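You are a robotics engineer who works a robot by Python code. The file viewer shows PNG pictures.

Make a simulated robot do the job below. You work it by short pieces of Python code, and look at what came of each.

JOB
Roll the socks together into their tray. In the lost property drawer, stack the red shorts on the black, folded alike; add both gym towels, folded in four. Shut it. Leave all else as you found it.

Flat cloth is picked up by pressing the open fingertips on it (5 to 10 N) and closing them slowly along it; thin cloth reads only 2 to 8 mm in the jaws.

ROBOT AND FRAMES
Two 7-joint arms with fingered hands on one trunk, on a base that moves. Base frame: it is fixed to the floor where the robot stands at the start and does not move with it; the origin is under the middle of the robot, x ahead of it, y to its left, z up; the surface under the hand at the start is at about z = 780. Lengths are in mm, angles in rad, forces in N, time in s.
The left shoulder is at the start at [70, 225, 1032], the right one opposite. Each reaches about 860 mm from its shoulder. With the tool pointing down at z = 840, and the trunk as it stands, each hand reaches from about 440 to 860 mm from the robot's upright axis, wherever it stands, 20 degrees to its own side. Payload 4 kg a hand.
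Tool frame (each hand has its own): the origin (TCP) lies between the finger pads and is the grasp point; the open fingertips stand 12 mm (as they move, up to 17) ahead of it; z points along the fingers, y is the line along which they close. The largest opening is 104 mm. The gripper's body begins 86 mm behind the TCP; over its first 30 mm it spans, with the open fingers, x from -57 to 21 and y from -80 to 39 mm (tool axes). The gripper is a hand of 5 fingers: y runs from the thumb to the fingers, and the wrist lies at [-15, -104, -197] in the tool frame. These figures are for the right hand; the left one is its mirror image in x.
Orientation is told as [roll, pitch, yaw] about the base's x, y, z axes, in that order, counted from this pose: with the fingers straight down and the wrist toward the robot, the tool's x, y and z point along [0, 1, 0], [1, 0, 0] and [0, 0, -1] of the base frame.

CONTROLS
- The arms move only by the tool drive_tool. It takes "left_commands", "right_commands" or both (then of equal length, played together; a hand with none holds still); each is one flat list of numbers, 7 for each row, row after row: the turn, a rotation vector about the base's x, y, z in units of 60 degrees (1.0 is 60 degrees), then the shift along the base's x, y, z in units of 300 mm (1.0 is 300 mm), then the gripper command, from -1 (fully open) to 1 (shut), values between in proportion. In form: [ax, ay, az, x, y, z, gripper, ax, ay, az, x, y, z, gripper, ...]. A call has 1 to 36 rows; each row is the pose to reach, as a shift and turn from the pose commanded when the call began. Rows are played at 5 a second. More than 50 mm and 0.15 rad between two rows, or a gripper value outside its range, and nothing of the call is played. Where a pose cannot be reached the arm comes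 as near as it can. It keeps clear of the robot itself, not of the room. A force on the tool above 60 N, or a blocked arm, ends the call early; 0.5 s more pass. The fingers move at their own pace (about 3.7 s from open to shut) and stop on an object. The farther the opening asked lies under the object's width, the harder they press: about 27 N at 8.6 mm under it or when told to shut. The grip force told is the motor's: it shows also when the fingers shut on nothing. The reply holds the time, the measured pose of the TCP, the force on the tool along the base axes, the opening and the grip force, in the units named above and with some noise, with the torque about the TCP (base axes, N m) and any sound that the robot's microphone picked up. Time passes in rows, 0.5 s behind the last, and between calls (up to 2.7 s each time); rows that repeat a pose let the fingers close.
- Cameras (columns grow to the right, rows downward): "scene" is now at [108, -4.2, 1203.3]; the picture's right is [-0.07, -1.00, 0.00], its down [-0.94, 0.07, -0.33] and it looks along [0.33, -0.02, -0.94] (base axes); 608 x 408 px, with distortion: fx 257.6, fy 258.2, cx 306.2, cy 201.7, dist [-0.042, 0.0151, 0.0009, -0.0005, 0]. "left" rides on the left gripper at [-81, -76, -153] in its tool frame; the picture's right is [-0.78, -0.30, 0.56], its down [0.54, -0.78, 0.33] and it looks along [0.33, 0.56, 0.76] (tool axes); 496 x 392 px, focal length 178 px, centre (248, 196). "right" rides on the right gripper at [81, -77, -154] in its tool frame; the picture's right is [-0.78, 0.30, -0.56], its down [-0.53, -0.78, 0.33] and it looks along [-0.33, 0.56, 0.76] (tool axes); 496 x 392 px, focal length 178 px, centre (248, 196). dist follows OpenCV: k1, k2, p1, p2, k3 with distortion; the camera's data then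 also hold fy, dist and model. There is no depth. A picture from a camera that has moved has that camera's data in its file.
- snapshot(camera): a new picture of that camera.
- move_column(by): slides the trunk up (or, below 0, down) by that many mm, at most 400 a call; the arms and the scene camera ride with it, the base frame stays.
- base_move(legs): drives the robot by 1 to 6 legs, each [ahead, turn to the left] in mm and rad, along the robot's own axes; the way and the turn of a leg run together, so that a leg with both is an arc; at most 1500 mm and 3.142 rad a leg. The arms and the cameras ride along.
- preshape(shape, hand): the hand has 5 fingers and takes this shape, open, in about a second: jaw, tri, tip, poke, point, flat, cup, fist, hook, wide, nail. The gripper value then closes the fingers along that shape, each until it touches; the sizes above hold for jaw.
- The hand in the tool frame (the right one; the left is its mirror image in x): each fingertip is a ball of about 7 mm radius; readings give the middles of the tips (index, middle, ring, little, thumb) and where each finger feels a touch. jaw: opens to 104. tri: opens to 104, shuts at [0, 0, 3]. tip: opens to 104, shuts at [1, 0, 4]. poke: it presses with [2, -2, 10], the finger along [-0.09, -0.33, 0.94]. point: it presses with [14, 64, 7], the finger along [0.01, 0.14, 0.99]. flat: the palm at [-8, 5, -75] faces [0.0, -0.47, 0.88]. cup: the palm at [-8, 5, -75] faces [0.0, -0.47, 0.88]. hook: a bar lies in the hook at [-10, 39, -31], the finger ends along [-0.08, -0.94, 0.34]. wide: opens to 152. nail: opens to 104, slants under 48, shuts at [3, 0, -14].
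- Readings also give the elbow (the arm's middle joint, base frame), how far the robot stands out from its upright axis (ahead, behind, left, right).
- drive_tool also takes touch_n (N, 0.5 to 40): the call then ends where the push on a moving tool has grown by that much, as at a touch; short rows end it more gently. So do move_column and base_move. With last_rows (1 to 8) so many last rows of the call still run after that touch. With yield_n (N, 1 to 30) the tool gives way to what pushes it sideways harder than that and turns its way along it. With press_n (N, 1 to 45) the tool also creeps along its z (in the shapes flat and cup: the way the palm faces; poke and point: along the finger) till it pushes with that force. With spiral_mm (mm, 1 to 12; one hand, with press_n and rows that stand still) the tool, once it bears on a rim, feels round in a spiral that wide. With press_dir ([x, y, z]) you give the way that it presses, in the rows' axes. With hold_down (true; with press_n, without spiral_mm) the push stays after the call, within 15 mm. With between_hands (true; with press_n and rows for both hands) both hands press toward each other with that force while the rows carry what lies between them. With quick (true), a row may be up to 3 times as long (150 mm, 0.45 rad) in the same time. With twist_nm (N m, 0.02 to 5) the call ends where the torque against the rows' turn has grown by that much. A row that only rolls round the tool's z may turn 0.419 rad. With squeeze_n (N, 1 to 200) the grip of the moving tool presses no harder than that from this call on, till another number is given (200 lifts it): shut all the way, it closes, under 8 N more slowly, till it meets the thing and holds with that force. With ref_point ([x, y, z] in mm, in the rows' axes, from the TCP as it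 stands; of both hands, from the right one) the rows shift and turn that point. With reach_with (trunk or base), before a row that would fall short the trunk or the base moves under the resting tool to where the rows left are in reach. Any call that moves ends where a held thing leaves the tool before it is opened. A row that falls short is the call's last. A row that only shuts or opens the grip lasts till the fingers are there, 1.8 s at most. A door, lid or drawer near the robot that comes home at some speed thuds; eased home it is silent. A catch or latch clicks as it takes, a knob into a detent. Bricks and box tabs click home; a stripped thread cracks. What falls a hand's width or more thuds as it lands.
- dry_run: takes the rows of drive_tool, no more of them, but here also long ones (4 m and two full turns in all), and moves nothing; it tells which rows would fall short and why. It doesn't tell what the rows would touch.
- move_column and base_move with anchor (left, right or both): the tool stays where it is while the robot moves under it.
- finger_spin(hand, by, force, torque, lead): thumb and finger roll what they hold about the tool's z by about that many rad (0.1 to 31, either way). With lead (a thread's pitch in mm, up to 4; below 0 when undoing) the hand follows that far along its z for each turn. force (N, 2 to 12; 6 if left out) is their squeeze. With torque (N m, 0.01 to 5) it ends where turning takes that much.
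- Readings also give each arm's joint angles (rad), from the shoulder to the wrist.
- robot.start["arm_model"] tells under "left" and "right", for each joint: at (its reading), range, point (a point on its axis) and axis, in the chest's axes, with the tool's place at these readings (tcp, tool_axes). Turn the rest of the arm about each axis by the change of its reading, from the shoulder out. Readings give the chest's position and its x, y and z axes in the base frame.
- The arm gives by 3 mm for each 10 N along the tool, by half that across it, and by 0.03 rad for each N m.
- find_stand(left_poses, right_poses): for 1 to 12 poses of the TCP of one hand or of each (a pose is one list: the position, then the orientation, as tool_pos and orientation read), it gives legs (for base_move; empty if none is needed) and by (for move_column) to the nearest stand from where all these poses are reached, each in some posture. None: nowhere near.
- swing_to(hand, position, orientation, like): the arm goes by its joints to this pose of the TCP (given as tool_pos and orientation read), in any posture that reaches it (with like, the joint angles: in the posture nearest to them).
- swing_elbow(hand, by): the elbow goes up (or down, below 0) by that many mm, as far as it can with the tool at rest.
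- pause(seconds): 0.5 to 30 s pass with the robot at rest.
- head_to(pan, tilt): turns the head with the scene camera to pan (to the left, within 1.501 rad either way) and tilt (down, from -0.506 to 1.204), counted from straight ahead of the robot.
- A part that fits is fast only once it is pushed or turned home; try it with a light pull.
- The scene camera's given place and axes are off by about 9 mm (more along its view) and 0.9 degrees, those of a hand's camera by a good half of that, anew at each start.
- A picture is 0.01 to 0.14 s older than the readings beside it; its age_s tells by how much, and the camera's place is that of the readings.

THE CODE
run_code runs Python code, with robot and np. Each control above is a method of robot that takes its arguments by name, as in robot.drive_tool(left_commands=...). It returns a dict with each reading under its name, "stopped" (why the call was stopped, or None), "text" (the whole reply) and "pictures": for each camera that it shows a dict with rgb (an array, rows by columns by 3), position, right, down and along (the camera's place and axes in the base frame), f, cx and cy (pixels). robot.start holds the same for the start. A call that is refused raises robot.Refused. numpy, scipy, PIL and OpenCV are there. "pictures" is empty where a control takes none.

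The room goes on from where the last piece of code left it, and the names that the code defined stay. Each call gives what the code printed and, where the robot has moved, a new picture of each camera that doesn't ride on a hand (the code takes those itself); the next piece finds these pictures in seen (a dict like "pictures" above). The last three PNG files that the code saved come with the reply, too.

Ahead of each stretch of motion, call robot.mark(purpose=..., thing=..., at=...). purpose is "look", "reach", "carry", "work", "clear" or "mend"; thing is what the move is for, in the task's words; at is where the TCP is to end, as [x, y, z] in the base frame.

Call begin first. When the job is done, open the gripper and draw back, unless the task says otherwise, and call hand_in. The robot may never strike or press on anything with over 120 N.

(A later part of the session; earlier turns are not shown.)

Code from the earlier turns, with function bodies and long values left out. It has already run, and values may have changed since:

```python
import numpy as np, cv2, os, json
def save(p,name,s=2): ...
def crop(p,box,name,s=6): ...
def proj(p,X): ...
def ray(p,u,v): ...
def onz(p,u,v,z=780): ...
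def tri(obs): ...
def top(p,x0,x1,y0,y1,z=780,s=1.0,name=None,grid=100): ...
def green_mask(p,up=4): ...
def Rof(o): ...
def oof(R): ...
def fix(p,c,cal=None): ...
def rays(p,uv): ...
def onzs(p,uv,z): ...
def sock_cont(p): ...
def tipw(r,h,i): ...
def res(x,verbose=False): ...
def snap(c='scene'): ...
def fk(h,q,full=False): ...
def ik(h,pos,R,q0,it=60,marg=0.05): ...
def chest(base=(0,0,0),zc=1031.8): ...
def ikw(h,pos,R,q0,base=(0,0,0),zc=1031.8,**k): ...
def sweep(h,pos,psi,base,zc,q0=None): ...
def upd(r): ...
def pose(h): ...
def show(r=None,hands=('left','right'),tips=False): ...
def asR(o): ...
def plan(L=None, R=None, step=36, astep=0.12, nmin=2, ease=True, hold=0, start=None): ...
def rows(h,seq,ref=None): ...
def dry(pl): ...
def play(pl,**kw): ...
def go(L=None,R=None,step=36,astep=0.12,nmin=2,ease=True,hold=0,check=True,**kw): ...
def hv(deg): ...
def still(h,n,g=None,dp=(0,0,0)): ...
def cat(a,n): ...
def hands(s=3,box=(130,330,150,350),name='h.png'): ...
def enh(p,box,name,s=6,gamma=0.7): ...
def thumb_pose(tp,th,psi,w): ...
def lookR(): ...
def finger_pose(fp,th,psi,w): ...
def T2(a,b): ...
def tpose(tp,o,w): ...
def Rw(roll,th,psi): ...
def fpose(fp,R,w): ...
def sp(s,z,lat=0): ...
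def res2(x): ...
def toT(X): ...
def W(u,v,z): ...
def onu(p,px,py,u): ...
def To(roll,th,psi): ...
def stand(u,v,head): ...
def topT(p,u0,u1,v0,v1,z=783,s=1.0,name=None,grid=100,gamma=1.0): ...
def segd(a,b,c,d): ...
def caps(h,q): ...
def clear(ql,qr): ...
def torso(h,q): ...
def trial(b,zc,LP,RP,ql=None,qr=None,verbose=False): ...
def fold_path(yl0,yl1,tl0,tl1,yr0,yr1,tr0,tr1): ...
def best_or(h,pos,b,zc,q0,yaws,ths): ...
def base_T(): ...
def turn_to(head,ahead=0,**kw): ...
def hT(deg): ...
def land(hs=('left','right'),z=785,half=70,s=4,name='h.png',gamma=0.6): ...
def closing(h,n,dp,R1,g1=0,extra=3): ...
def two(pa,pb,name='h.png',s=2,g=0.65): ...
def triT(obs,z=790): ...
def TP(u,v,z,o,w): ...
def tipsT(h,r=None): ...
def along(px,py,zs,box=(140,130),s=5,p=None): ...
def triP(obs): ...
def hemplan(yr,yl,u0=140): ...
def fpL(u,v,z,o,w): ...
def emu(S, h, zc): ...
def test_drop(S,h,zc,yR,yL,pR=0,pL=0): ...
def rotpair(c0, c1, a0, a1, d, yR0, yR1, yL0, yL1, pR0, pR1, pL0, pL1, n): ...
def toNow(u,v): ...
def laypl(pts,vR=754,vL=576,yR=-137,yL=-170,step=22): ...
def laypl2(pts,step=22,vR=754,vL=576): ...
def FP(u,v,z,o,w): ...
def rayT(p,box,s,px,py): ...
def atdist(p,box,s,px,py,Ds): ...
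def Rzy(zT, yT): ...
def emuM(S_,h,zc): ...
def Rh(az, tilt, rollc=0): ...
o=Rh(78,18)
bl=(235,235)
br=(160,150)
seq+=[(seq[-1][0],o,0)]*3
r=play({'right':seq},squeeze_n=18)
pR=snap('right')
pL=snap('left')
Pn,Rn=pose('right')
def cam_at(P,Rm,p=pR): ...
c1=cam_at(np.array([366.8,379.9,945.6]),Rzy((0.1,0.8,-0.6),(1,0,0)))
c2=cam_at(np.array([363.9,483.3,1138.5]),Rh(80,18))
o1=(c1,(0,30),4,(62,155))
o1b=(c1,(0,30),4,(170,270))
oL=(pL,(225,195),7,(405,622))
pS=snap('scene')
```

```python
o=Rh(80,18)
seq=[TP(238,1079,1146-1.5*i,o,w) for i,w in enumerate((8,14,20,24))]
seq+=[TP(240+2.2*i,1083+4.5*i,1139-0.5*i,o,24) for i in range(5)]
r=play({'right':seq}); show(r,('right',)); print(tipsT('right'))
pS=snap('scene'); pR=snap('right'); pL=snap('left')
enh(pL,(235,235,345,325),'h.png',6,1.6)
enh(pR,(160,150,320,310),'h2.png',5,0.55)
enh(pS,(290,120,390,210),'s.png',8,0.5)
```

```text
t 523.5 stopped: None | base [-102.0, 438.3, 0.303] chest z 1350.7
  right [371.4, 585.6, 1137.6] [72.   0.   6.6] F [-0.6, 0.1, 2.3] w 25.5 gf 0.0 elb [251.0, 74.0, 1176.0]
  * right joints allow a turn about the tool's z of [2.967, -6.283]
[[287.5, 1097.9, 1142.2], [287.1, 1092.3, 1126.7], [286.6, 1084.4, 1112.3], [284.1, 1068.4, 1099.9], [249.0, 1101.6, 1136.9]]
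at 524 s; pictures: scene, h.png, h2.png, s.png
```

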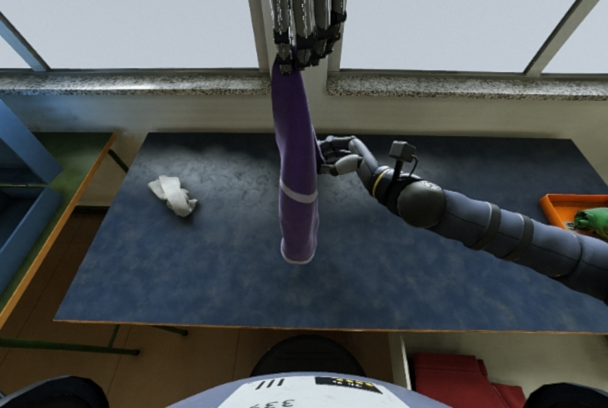

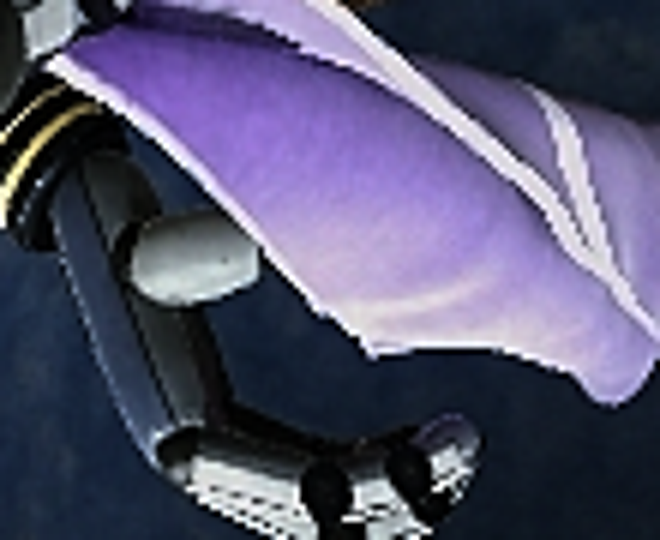

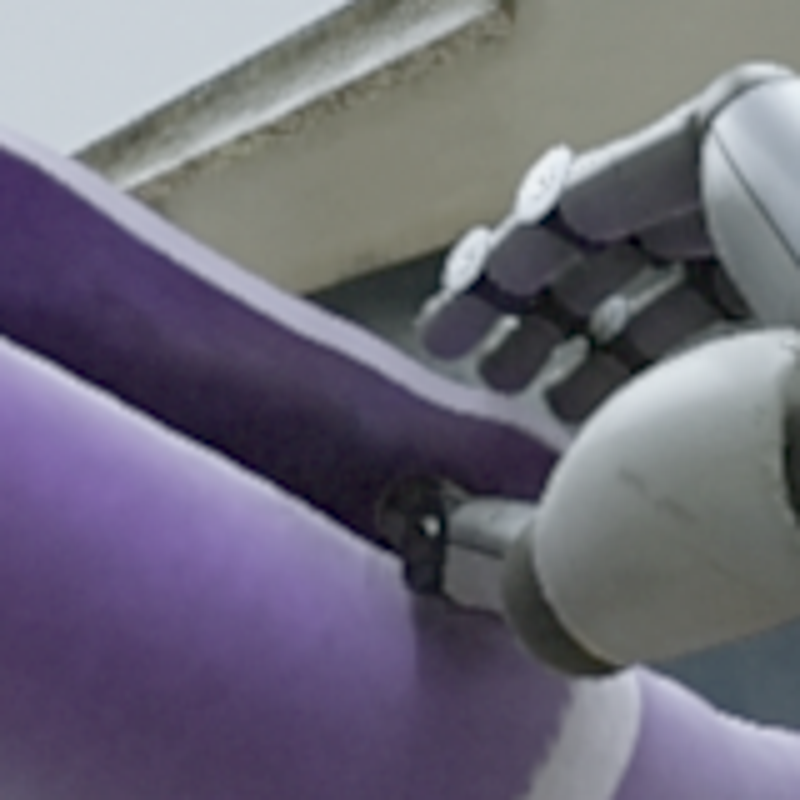

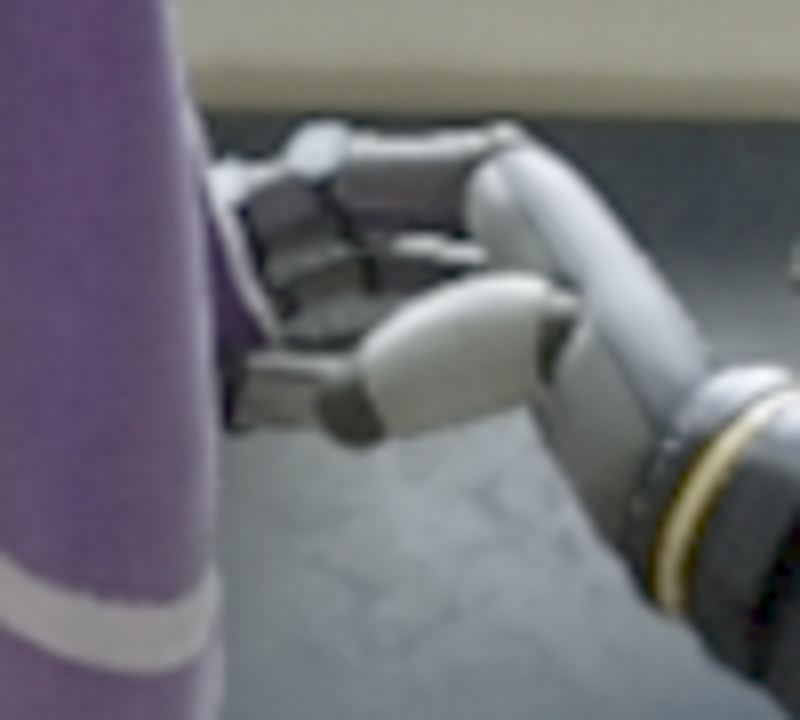

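```python
seq=[TP(249+1.2*i,1101-0.6*i,1137,o,w) for i,w in enumerate(np.linspace(20,2,5))]
seq+=[(seq[-1][0],o,0)]*3
r=play({'right':seq},squeeze_n=18); show(r,tips=True)
pS=snap('scene'); pR=snap('right'); pL=snap('left')
enh(pR,(160,150,320,310),'h2.png',5,0.55)
enh(pS,(290,120,390,210),'s.png',8,0.5)
print([np.round(toT(pose(h)[0])) for h in ('left','right')], np.linalg.norm(pose('left')[0]-pose('right')[0]))
```

```text
t 529.6 stopped: None | base [-102.0, 438.3, 0.303] chest z 1350.7
  left [312.3, 599.3, 1365.3] [   0.    -8.2 -152.5] F [1.2, -0.1, 0.2] w 1.2 gf 17.5 elb [163.0, 791.0, 1509.0]
    tips [[-8.0, 9.1, 4.7], [11.8, 6.5, 3.6], [28.2, 2.7, 1.0], [42.6, 5.1, -12.4], [-4.5, -4.5, 2.5]] q [2.091, 0.148, -1.871, 1.047, 2.852, -2.012, -1.916]
  right [365.4, 582.0, 1137.9] [72.   0.   6.6] F [0.9, 1.6, 3.2] w 0.0 gf 17.7 elb [247.0, 71.0, 1175.0]
    tips [[8.3, 1.4, 4.0], [-10.9, 1.9, 5.5], [-28.7, -1.1, -0.3], [-42.4, 2.0, -11.5], [-0.8, -9.0, 2.6]] q [0.689, 0.838, -1.169, 2.185, -0.035, -0.581, 2.405]
  * left_mean force [1.25, -0.2, 0.34]
  * right_mean force [0.82, 1.64, 3.15]
  * right joints allow a turn about the tool's z of [2.967, -6.283]
[array([ 215., 1126., 1365.]), array([ 261., 1094., 1138.])] 234.15734026504472
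at 530 s; pictures: scene, h2.png, s.png
```

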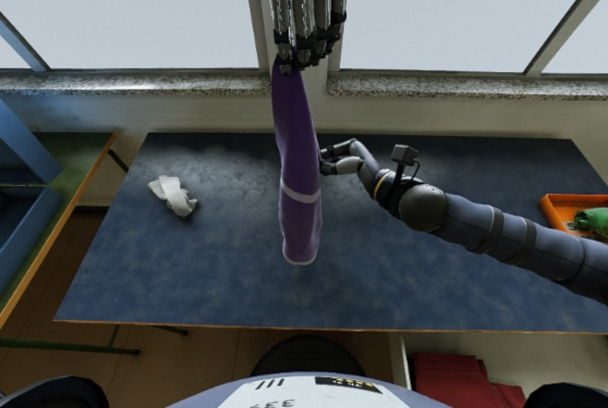

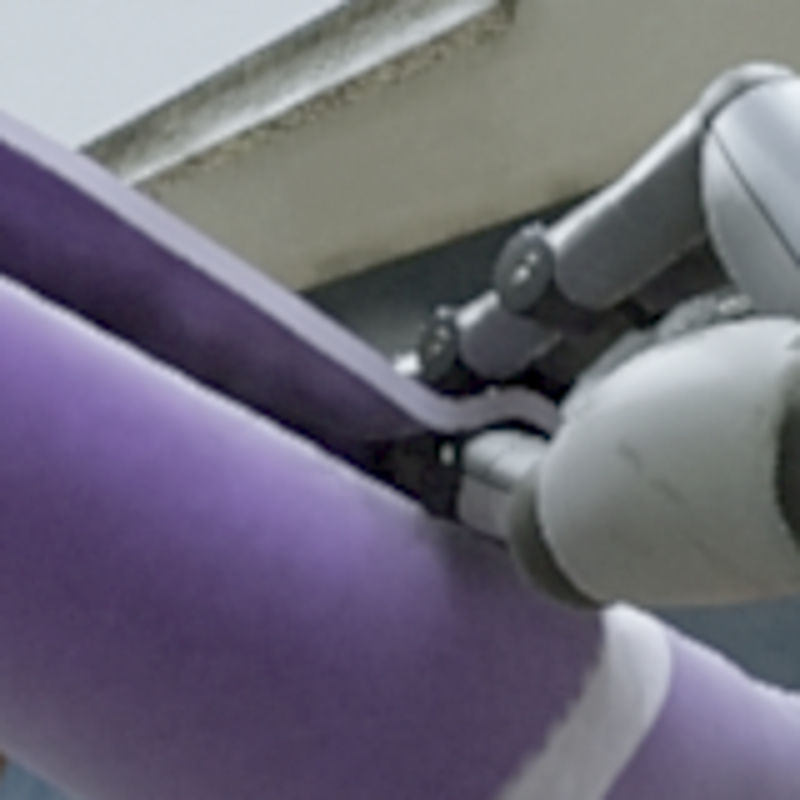

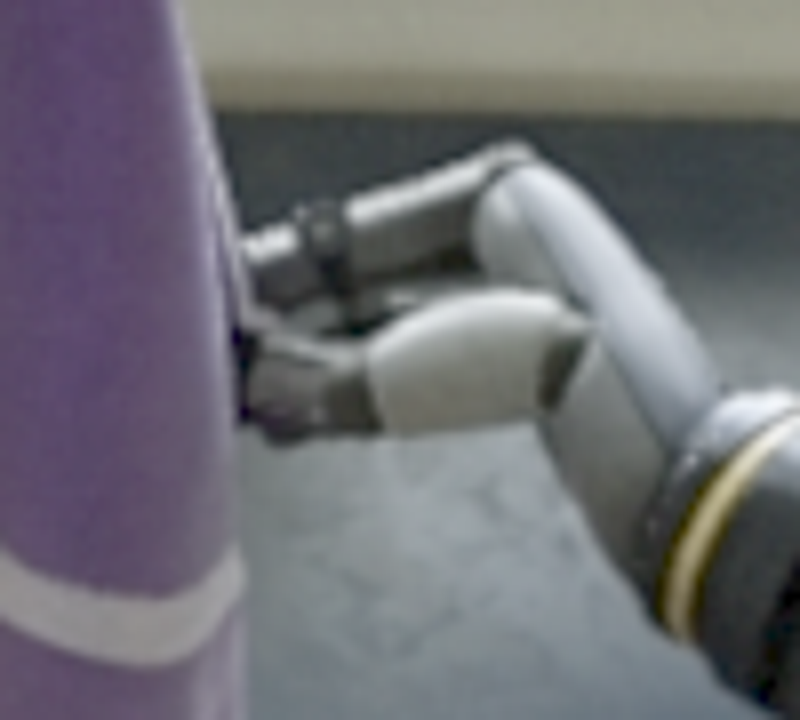

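```python
robot.mark(purpose="work",thing="spread the purple gym towel",at=[float(a) for a in W(170,978,1310)])
from scipy.spatial.transform import Rotation as Rot, Slerp
def slerp(Ra,Rb,s):
    return Slerp([0,1],Rot.from_matrix([Ra,Rb]))(s).as_matrix()
def rodpath(L1,R1,oL1,oR1,n,dmid=None):
    (L0,oL0),(R0,oR0)=pose('left'),pose('right')
    e0=R0-L0; e1=R1-L1; d0=np.linalg.norm(e0); d1=np.linalg.norm(e1); e0=e0/d0; e1=e1/d1
    ang=np.arccos(np.clip(e0@e1,-1,1)); SL=[];SR=[]
    for i in range(1,n+1):
        s=i/n; s=0.5*s+0.5*s*s*(3-2*s)
        e=(np.sin((1-s)*ang)*e0+np.sin(s*ang)*e1)/np.sin(ang) if ang>1e-3 else e1
        d=d0+(d1-d0)*s
        if dmid: d-=dmid*np.sin(np.pi*min(1,i/n))**0.5
        Lp=L0+(L1-L0)*s
        SL.append((Lp,slerp(oL0,oL1,s),0)); SR.append((Lp+e*d,slerp(oR0,oR1,s),0))
    return {'left':SL,'right':SR}
pl=rodpath(W(170,1203,1310),W(170,980,1310),To(0,0,-135),To(0,-8,12),18,dmid=14)
ok=dry(pl); print(ok)
if ok[0]:
    r=play(pl); show(r,tips=True)
    r=robot.pause(seconds=0.5); upd(r)
    pS=snap('scene'); pR=snap('right'); pL=snap('left'); two(pL,pR,g=0.8)
    enh(pS,(170,40,450,330),'s.png',3,0.6)
```

```text
(True, 18, ['every row is in reach'])
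t 534.8 stopped: None | base [-102.0, 438.3, 0.303] chest z 1351.1
  left [246.6, 659.9, 1310.5] [ 1.000e-01  1.000e-01 -1.189e+02] F [1.3, -1.4, 1.2] w 1.4 gf 18.2 elb [67.0, 934.0, 1471.0]
    tips [[-8.0, 9.1, 4.7], [11.8, 6.5, 3.6], [28.2, 2.7, 1.0], [42.6, 5.1, -12.4], [-3.1, -4.2, 1.5]] q [2.046, 0.689, -1.724, 1.724, 2.581, -1.517, -1.339]
  right [310.1, 446.7, 1310.2] [ 0.  -8.  28.5] F [0.6, 0.5, -1.4] w 0.0 gf 17.8 elb [307.0, 85.0, 1430.1]
    tips [[9.3, 2.4, 3.8], [-10.9, 1.9, 5.5], [-28.7, -1.1, -0.3], [-42.4, 2.0, -11.5], [0.0, -7.8, 3.3]] q [1.894, 0.857, -1.271, 2.454, 1.351, -1.623, 1.389]
  * left joints allow a turn about the tool's z of [1.92, -4.712]
  * right joints allow a turn about the tool's z of [2.443, -4.189]
at 536 s; pictures: scene, h.png, s.png
```

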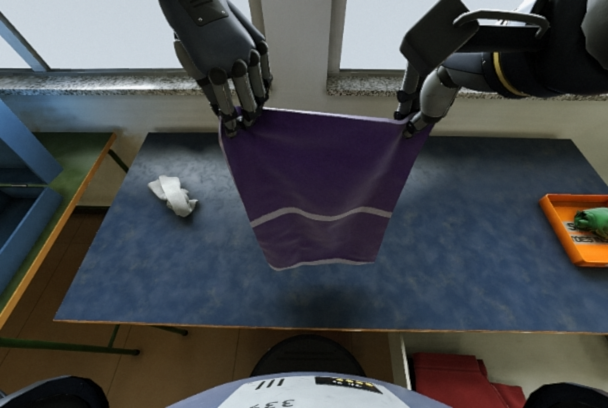

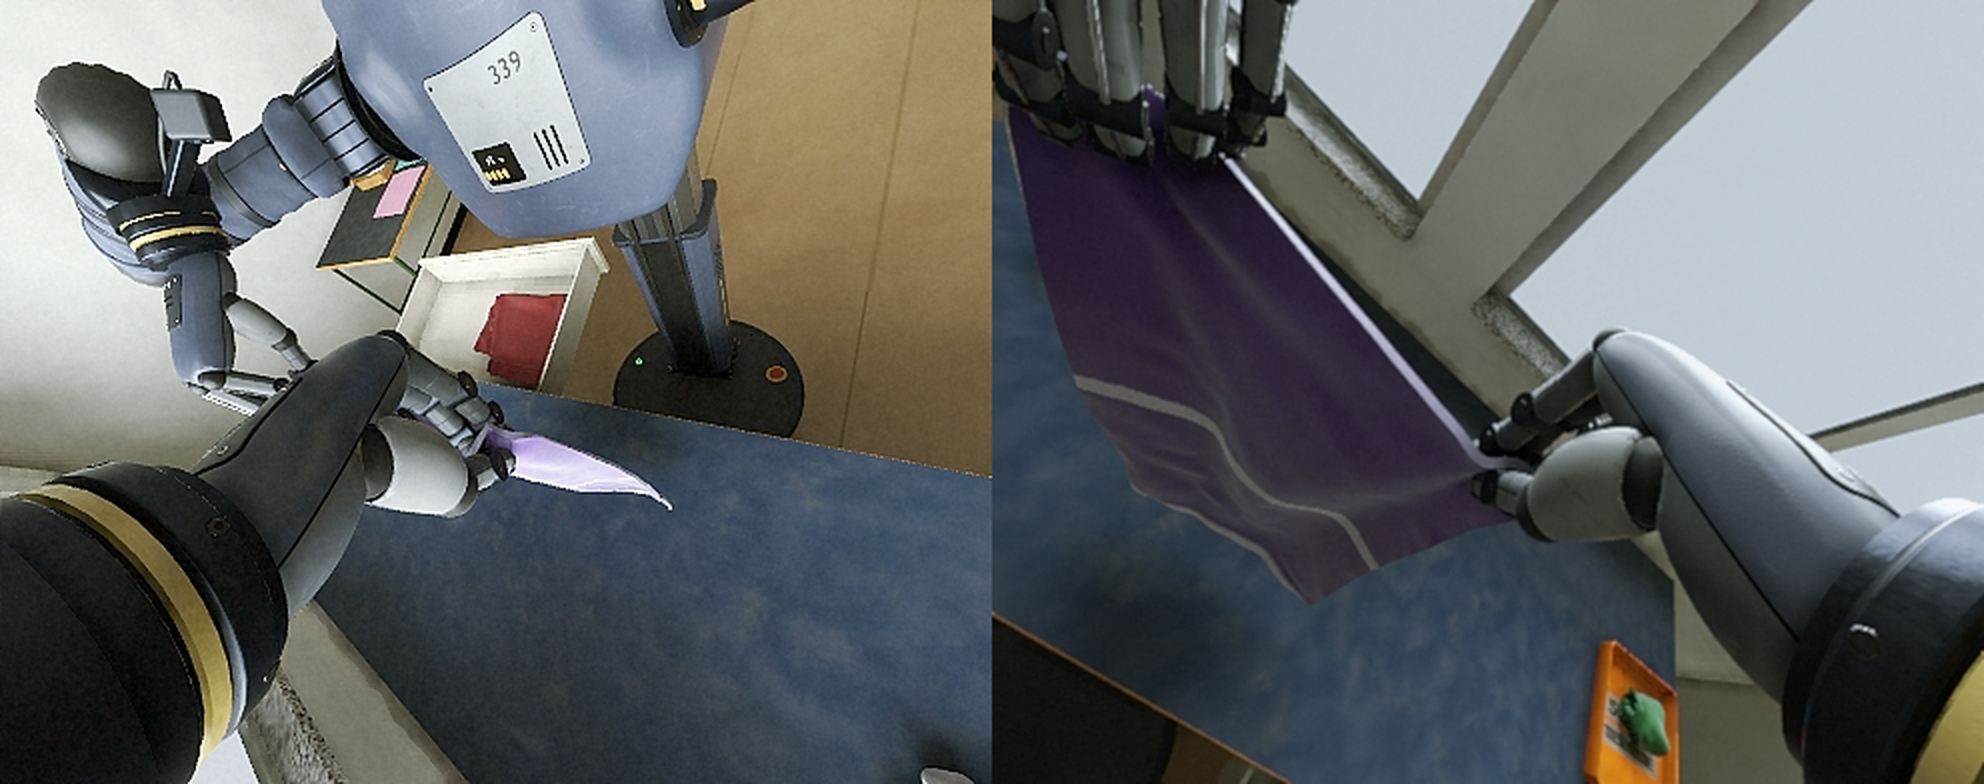

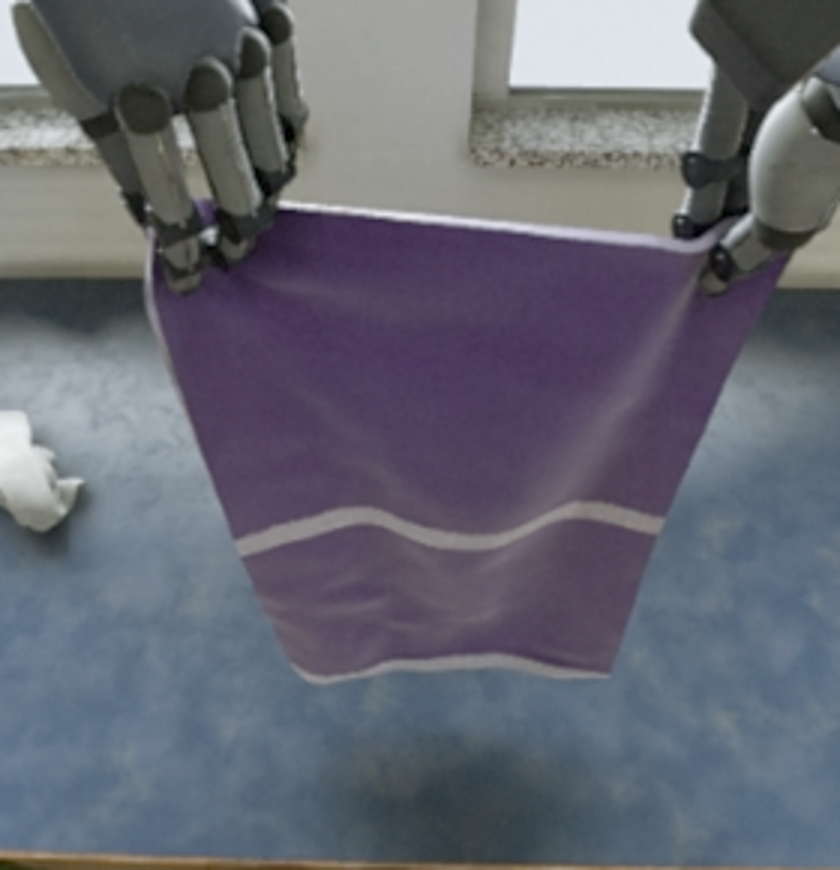

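```python
bs=(170,40)
print('C',triP([(pS,bs,3,(610,675)),(pR,(0,0),2,(1310-992,603))]))
print('D',triP([(pS,bs,3,(298,672)),(pR,(0,0),2,(1132-992,485))]),triP([(pS,bs,3,(298,672)),(pL,(0,0),2,(670,508))]))
print('stripeR',triP([(pS,bs,3,(663,525)),(pR,(0,0),2,(1375-992,568))]))
print('stripeL',triP([(pS,bs,3,(240,546)),(pR,(0,0),2,(1077-992,381))]))
print('edgeR',triP([(pS,bs,3,(790,258)),(pR,(0,0),2,(1512-992,522))]))
def onuT(p,box,s,px,py,u):
    o,d=rayT(p,box,s,px,py); return np.round(o+d*(u-o[0])/d[0])
for n,px,py in [('top mid',480,222),('top L',290,203),('top R',680,240),('edge L',146,290),('edge R',790,258),('stripe R',663,525),('stripe L',240,546)]:
    print(n,onuT(pS,bs,3,px,py,170))
```

```text
C (array([141.1, 934.7, 880.1]), [1.2, 1.2])
D (array([ 143.7, 1200.7,  854.8]), [7.8, 7.8]) (array([ 155.9, 1209.9,  834.2]), [2.0, 2.0])
stripeR (array([ 156.2,  949.7, 1111.4]), [1.2, 1.2])
stripeL (array([ 139.8, 1212.2, 1104. ]), [0.2, 0.2])
edgeR (array([ 139.8,  968.6, 1334.5]), [4.4, 4.4])
top mid [ 170. 1078. 1326.]
top L [ 170. 1154. 1334.]
top R [ 170.  995. 1318.]
edge L [ 170. 1225. 1287.]
edge R [ 170.  946. 1310.]
stripe R [ 170.  940. 1088.]
stripe L [ 170. 1227. 1048.]
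at 536 s; pictures: none, as the robot has not moved
```

```python
def pairpl(pts,vL=1203,vR=978,step=26,f=None):
    f=f or (lambda u,v,z,M,w:(W(u,v,z),M,w))
    return plan(L=[f(u+dl,vL,z+zl,To(0,pl_,yL),0) for u,z,dl,zl,pl_,yL,pr,yR in pts],R=[f(u,vR,z,To(0,pr,yR),0) for u,z,dl,zl,pl_,yL,pr,yR in pts],step=step)
S1=[(125,1275,0,-10,0,-135,-5,12),(150,1232,0,-10,3,-135,-5,12),(260,1120,0,-10,10,-130,-10,12),(372,1015,0,-10,16,-125,-15,12)]
S2=[(310,975,0,0,14,-128,-15,12),(235,915,5,0,8,-132,-15,12),(175,850,10,0,0,-135,-15,12),(138,800,14,0,-5,-135,-15,12)]
print(dry(pairpl(S1,step=40)))
print(dry(pairpl(S1+S2,step=50)))
for zc in (1260,1220,1180):
    print(zc,dry(pairpl(S1+S2,step=50,f=emuM(base_T()[:2],base_T()[2],zc))))
```

```text
(False, 13, ['right hand would fall short: row 2, 3, 4, 5, 6 (row 2: joint 4 at its end (1 is at the shoulder); short by 26.0 mm and 0.017 rad; another posture of the arm reaches the last pose; with reach_with the robot looks for a place from which the rows are in reach)'])
(False, 21, ['right hand would fall short: row 2, 3, 4, 5 (row 2: joint 4 at its end (1 is at the shoulder); short by 27.0 mm and 0.017 rad; another posture of the arm reaches the last pose; with reach_with the robot looks for a place from which the rows are in reach)'])
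1260 (True, 21, ['every row is in reach'])
1220 (True, 22, ['every row is in reach'])
1180 (True, 28, ['every row is in reach'])
at 538 s; pictures: scene
```

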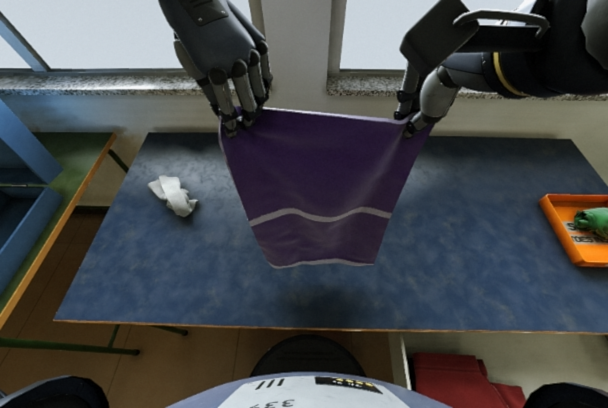

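```python
robot.mark(purpose="work",thing="fold the purple gym towel in half",at=[float(a) for a in W(175,978,800)])
S1=[(168,1275,0,-10,0,-135,-2,12),(190,1232,0,-10,4,-135,-3,12),(298,1120,0,-10,12,-128,-10,12),(402,1018,0,-10,20,-120,-15,12)]
S2=[(345,978,0,0,18,-124,-15,12),(272,915,5,0,12,-130,-15,12),(212,850,10,0,4,-135,-15,12),(175,800,14,0,0,-135,-15,12)]
ok=dry(pairpl(S1+S2,step=50)); print(ok)
if ok[0]:
    r=play(pairpl(S1,step=24)); show(r)
    pS=snap('scene'); pR=snap('right'); pL=snap('left'); two(pL,pR,g=0.8)
    topT(pS,50,500,850,1350,z=783,s=2,name='t.png',gamma=0.7,grid=50)
```

```text
(True, 19, ['every row is in reach'])
t 542.0 stopped: None | base [-102.0, 438.3, 0.303] chest z 1351.3
  left [468.5, 725.1, 1007.5] [   0.    19.7 -103.6] F [1.2, -6.8, 3.2] w 1.4 gf 18.1 elb [199.0, 806.0, 1323.0]
  right [532.6, 512.5, 1017.5] [ -0.1 -14.5  29.1] F [-1.8, 2.9, 0.4] w 0.0 gf 18.9 elb [331.0, 138.0, 1268.0]
  * left joints allow a turn about the tool's z of [0.349, -0.873]
  * right joints allow a turn about the tool's z of [2.618, -0.873]
at 543 s; pictures: scene, h.png, t.png
```

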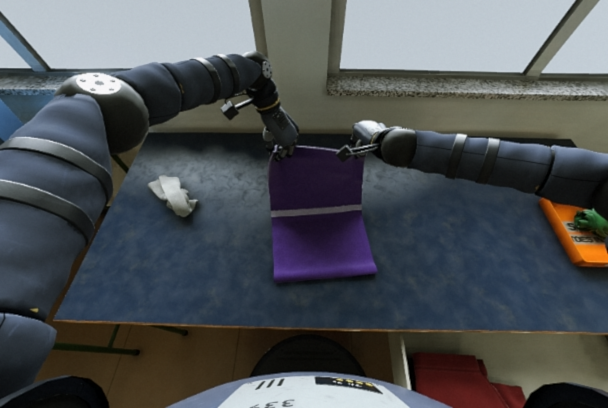

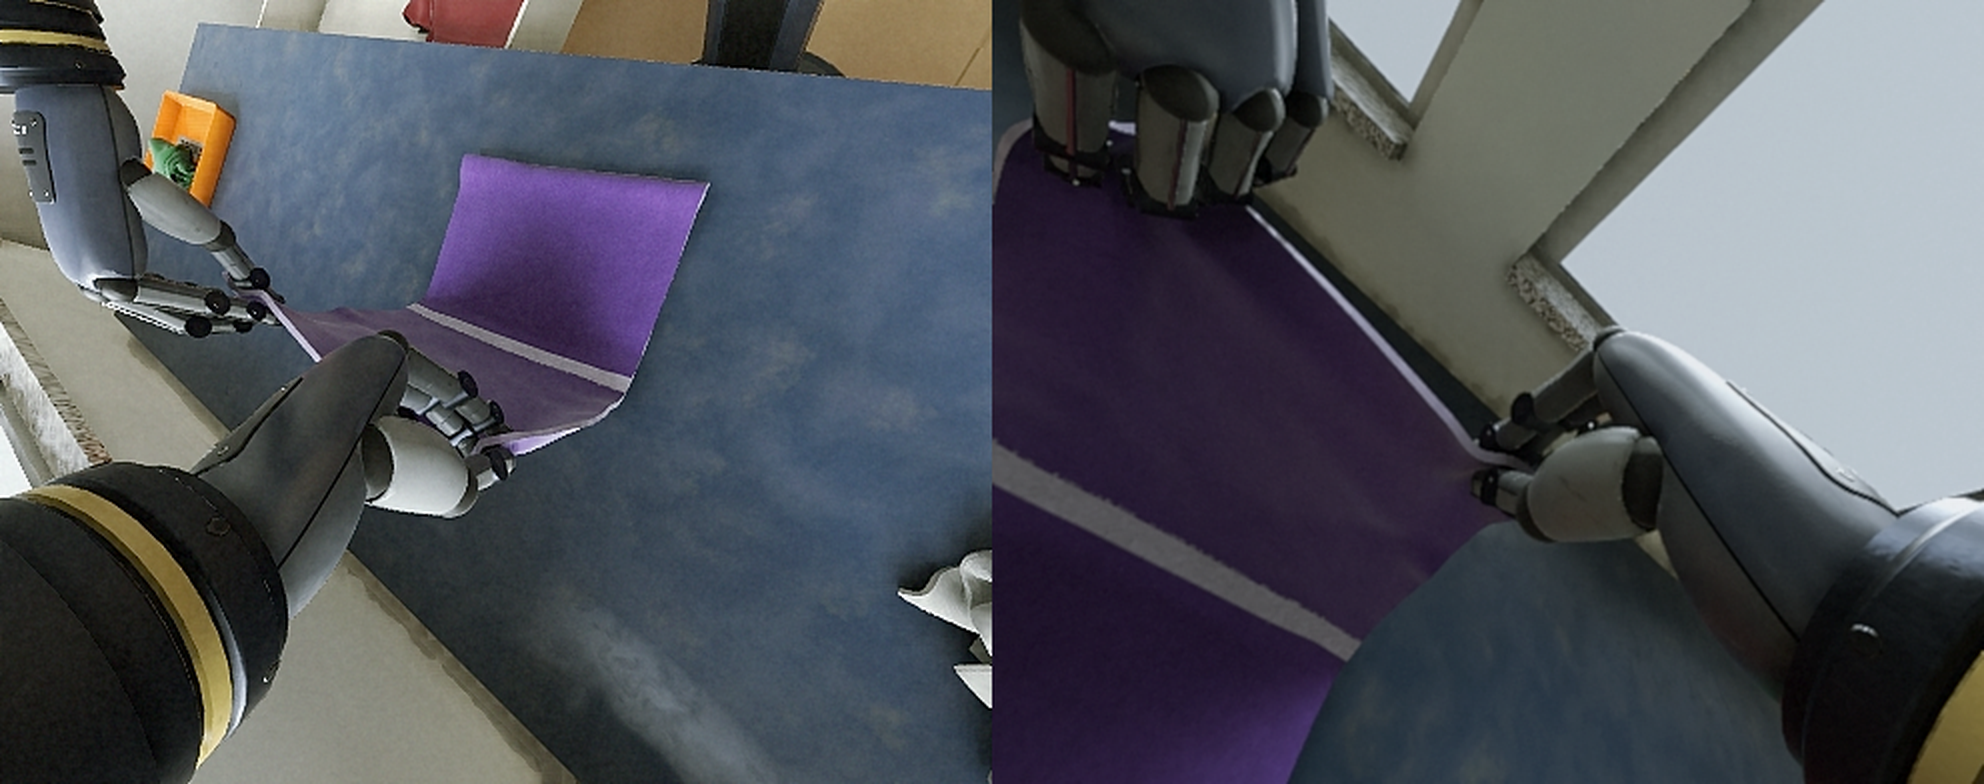

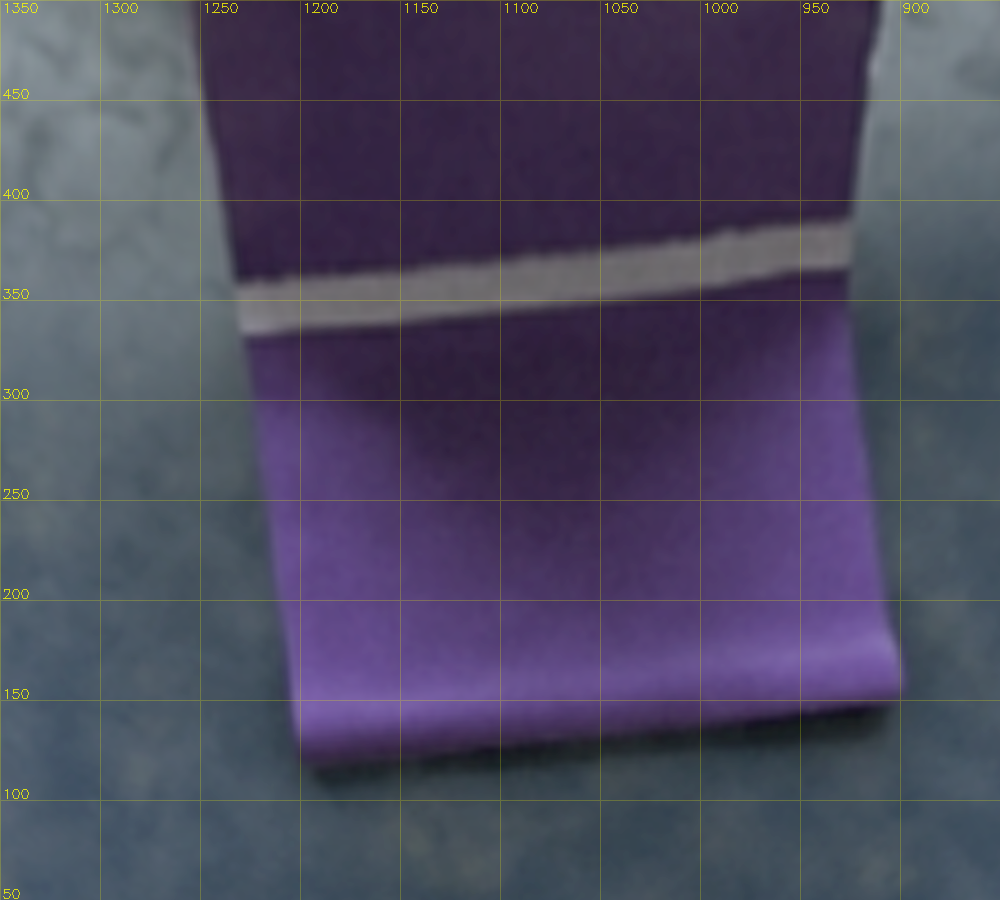

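```python
robot.mark(purpose="mend",thing="tucked-under end of the purple gym towel",at=[float(a) for a in W(345,980,1300)])
S0=[(385,1090,0,-2,14,-122,-15,12),(355,1220,0,2,8,-122,-12,12),(345,1305,0,4,5,-122,-12,12)]
pl=pairpl(S0,vL=1200,vR=981,step=30); ok=dry(pl); print(ok)
if ok[0]:
    r=play(pl); show(r)
    r=robot.pause(seconds=1.0); upd(r)
    pS=snap('scene'); pR=snap('right'); pL=snap('left'); two(pL,pR,g=0.8)
    enh(pS,(220,20,420,260),'s.png',4,0.6)
```

```text
(True, 12, ['every row is in reach'])
t 545.4 stopped: None | base [-102.0, 438.3, 0.303] chest z 1351.3
  left [416.4, 708.9, 1309.4] [   0.2    5.1 -105.2] F [2.1, -1.9, 0.9] w 1.4 gf 18.2 elb [153.0, 853.0, 1464.0]
  right [479.4, 496.7, 1305.5] [ -0.1 -12.4  28.3] F [-2.6, 1.6, 0.1] w 0.0 gf 18.5 elb [326.0, 113.0, 1411.0]
  * left joints allow a turn about the tool's z of [0.349, -4.189]
  * right joints allow a turn about the tool's z of [2.618, -3.491]
at 547 s; pictures: scene, h.png, s.png
```

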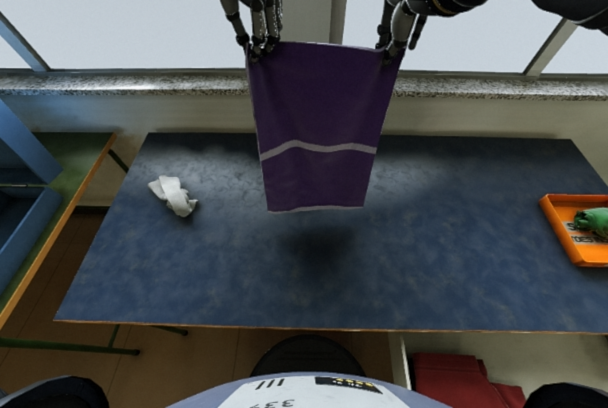

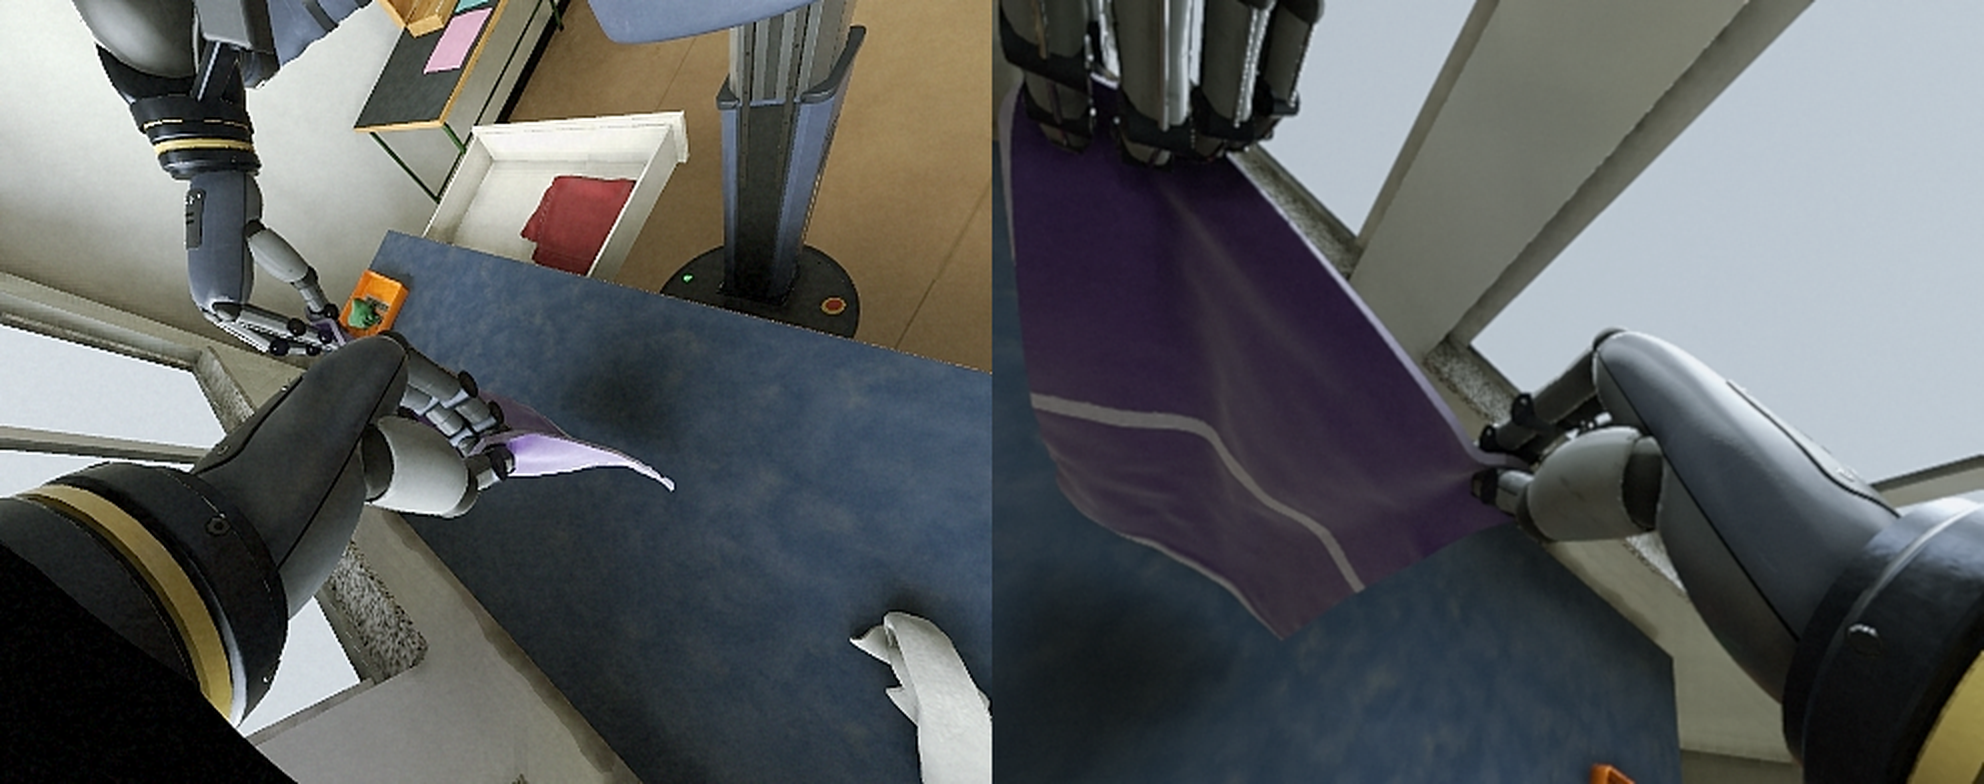

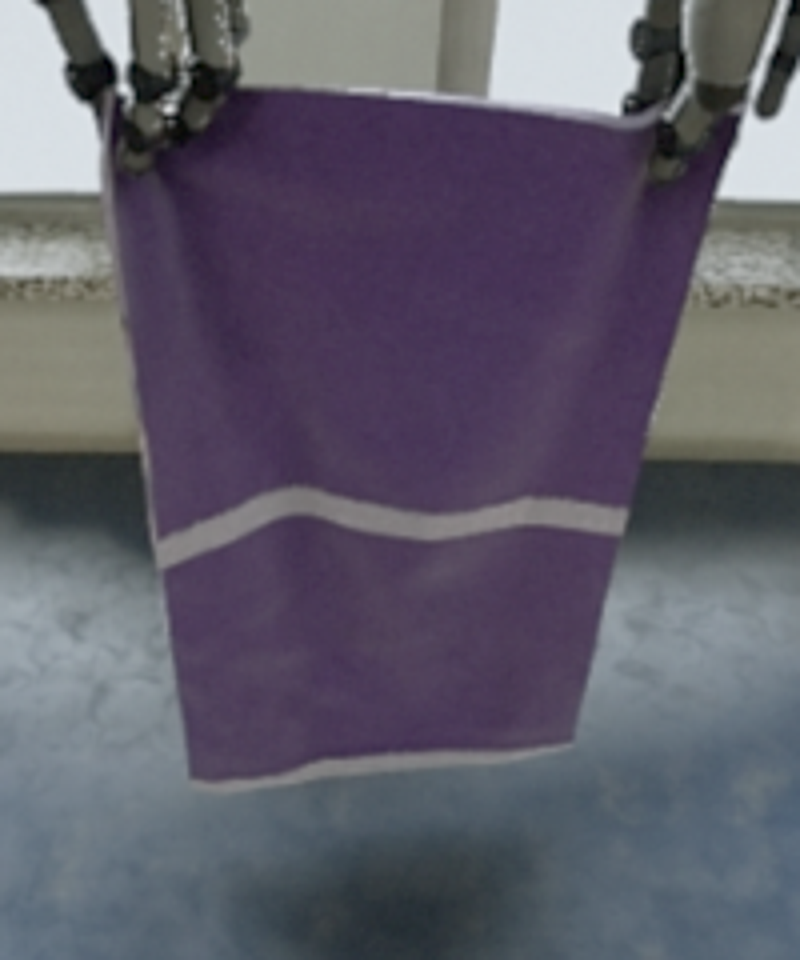

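```python
pS=snap('scene'); pR=snap('right'); pL=snap('left')
enh(pR,(10,180,200,340),'h2.png',6,0.55)
enh(pL,(235,185,355,265),'h.png',8,1.3)
enh(pS,(255,170,385,230),'s.png',9,0.6)
```

```text
at 550 s; pictures: h2.png, h.png, s.png
```

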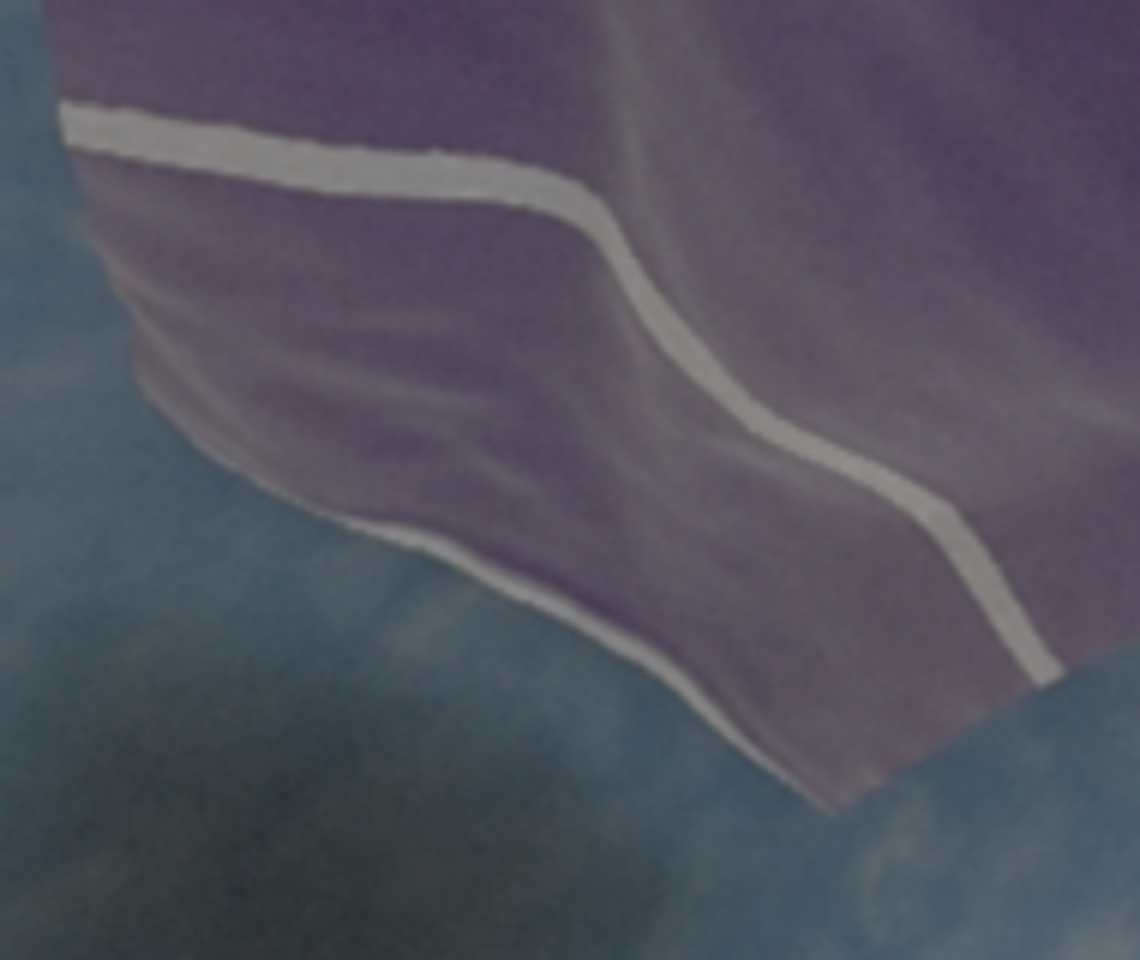

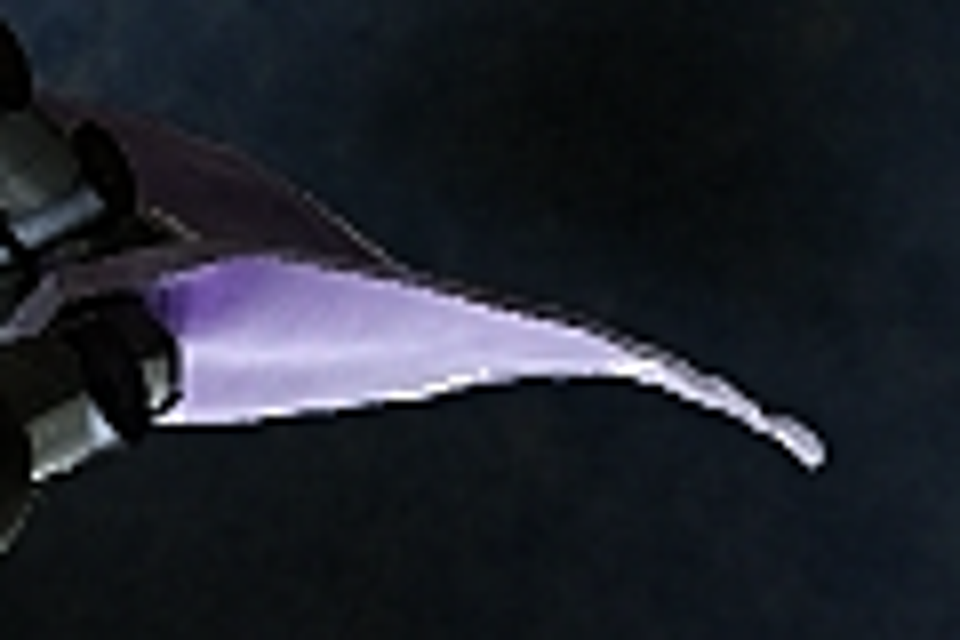

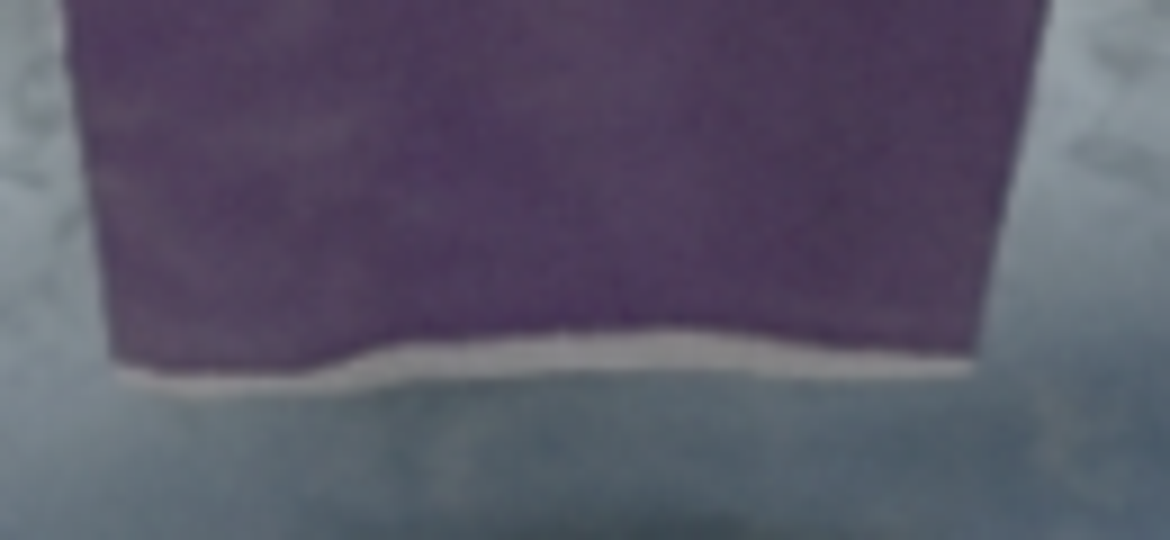

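```python
robot.mark(purpose="work",thing="fold the purple gym towel in half",at=[float(a) for a in W(340,981,800)])
S1=[(343,1275,0,4,4,-124,-10,12),(300,1235,0,4,2,-128,-6,12),(205,1140,0,4,0,-135,0,14),(108,1025,0,4,-4,-138,4,16)]
pl=pairpl(S1,vL=1200,vR=981,step=24); ok=dry(pl); print(ok)
if ok[0]:
    r=play(pl); show(r)
    pS=snap('scene'); pR=snap('right'); pL=snap('left'); two(pL,pR,g=0.8)
    topT(pS,50,500,850,1350,z=783,s=2,name='t.png',gamma=0.7,grid=50)
```

```text
(False, 18, ['right hand would fall short: row 16, 17, 18 (row 16: joint 4 at its end (1 is at the shoulder); short by 23.0 mm and 0.017 rad; the last pose is in reach with the trunk moved by 50.0 mm; with reach_with the robot looks for a place from which the rows are in reach)'])
at 550 s; pictures: scene
```

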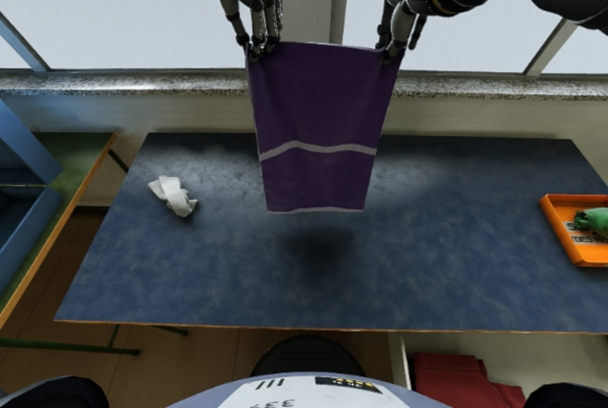

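```python
for pr,yR in [(16,16),(24,12),(20,0)]:
    S1=[(343,1275,0,4,4,-124,-10,12),(300,1235,0,4,2,-128,-2,12),(205,1140,0,4,0,-135,pr*0.6,yR),(108,1025,0,4,-4,-138,pr,yR)]
    pl=pairpl(S1,vL=1200,vR=981,step=24); ok=dry(pl); print(pr,yR,ok)
    if ok[0]: break
S2=[(165,985,0,2,4,-134,8,14),(240,920,0,0,14,-128,0,12),(300,855,0,0,24,-122,0,12),(335,800,0,0,28,-120,0,12)]
print(dry(pairpl(S1+S2,vL=1200,vR=981,step=50)))
if ok[0]:
    r=play(pl); show(r)
    pS=snap('scene'); pR=snap('right'); pL=snap('left'); two(pL,pR,g=0.8)
    topT(pS,50,500,850,1350,z=783,s=2,name='t.png',gamma=0.7,grid=50)
```

```text
16 16 (True, 18, ['every row is in reach'])
(True, 19, ['every row is in reach'])
t 553.8 stopped: None | base [-102.0, 438.3, 0.303] chest z 1351.5
  left [187.3, 639.9, 1028.8] [  -0.2   -3.7 -121. ] F [1.9, -0.2, 1.2] w 1.4 gf 18.2 elb [79.0, 952.0, 1341.0]
  right [249.8, 429.6, 1025.3] [ 0.5 15.9 32.7] F [0.4, 0.6, 1.8] w 0.0 gf 17.8 elb [320.0, 100.0, 1292.0]
  * left joints allow a turn about the tool's z of [2.443, -0.873]
  * right joints allow a turn about the tool's z of [1.571, -4.189]
at 555 s; pictures: scene, h.png, t.png
```

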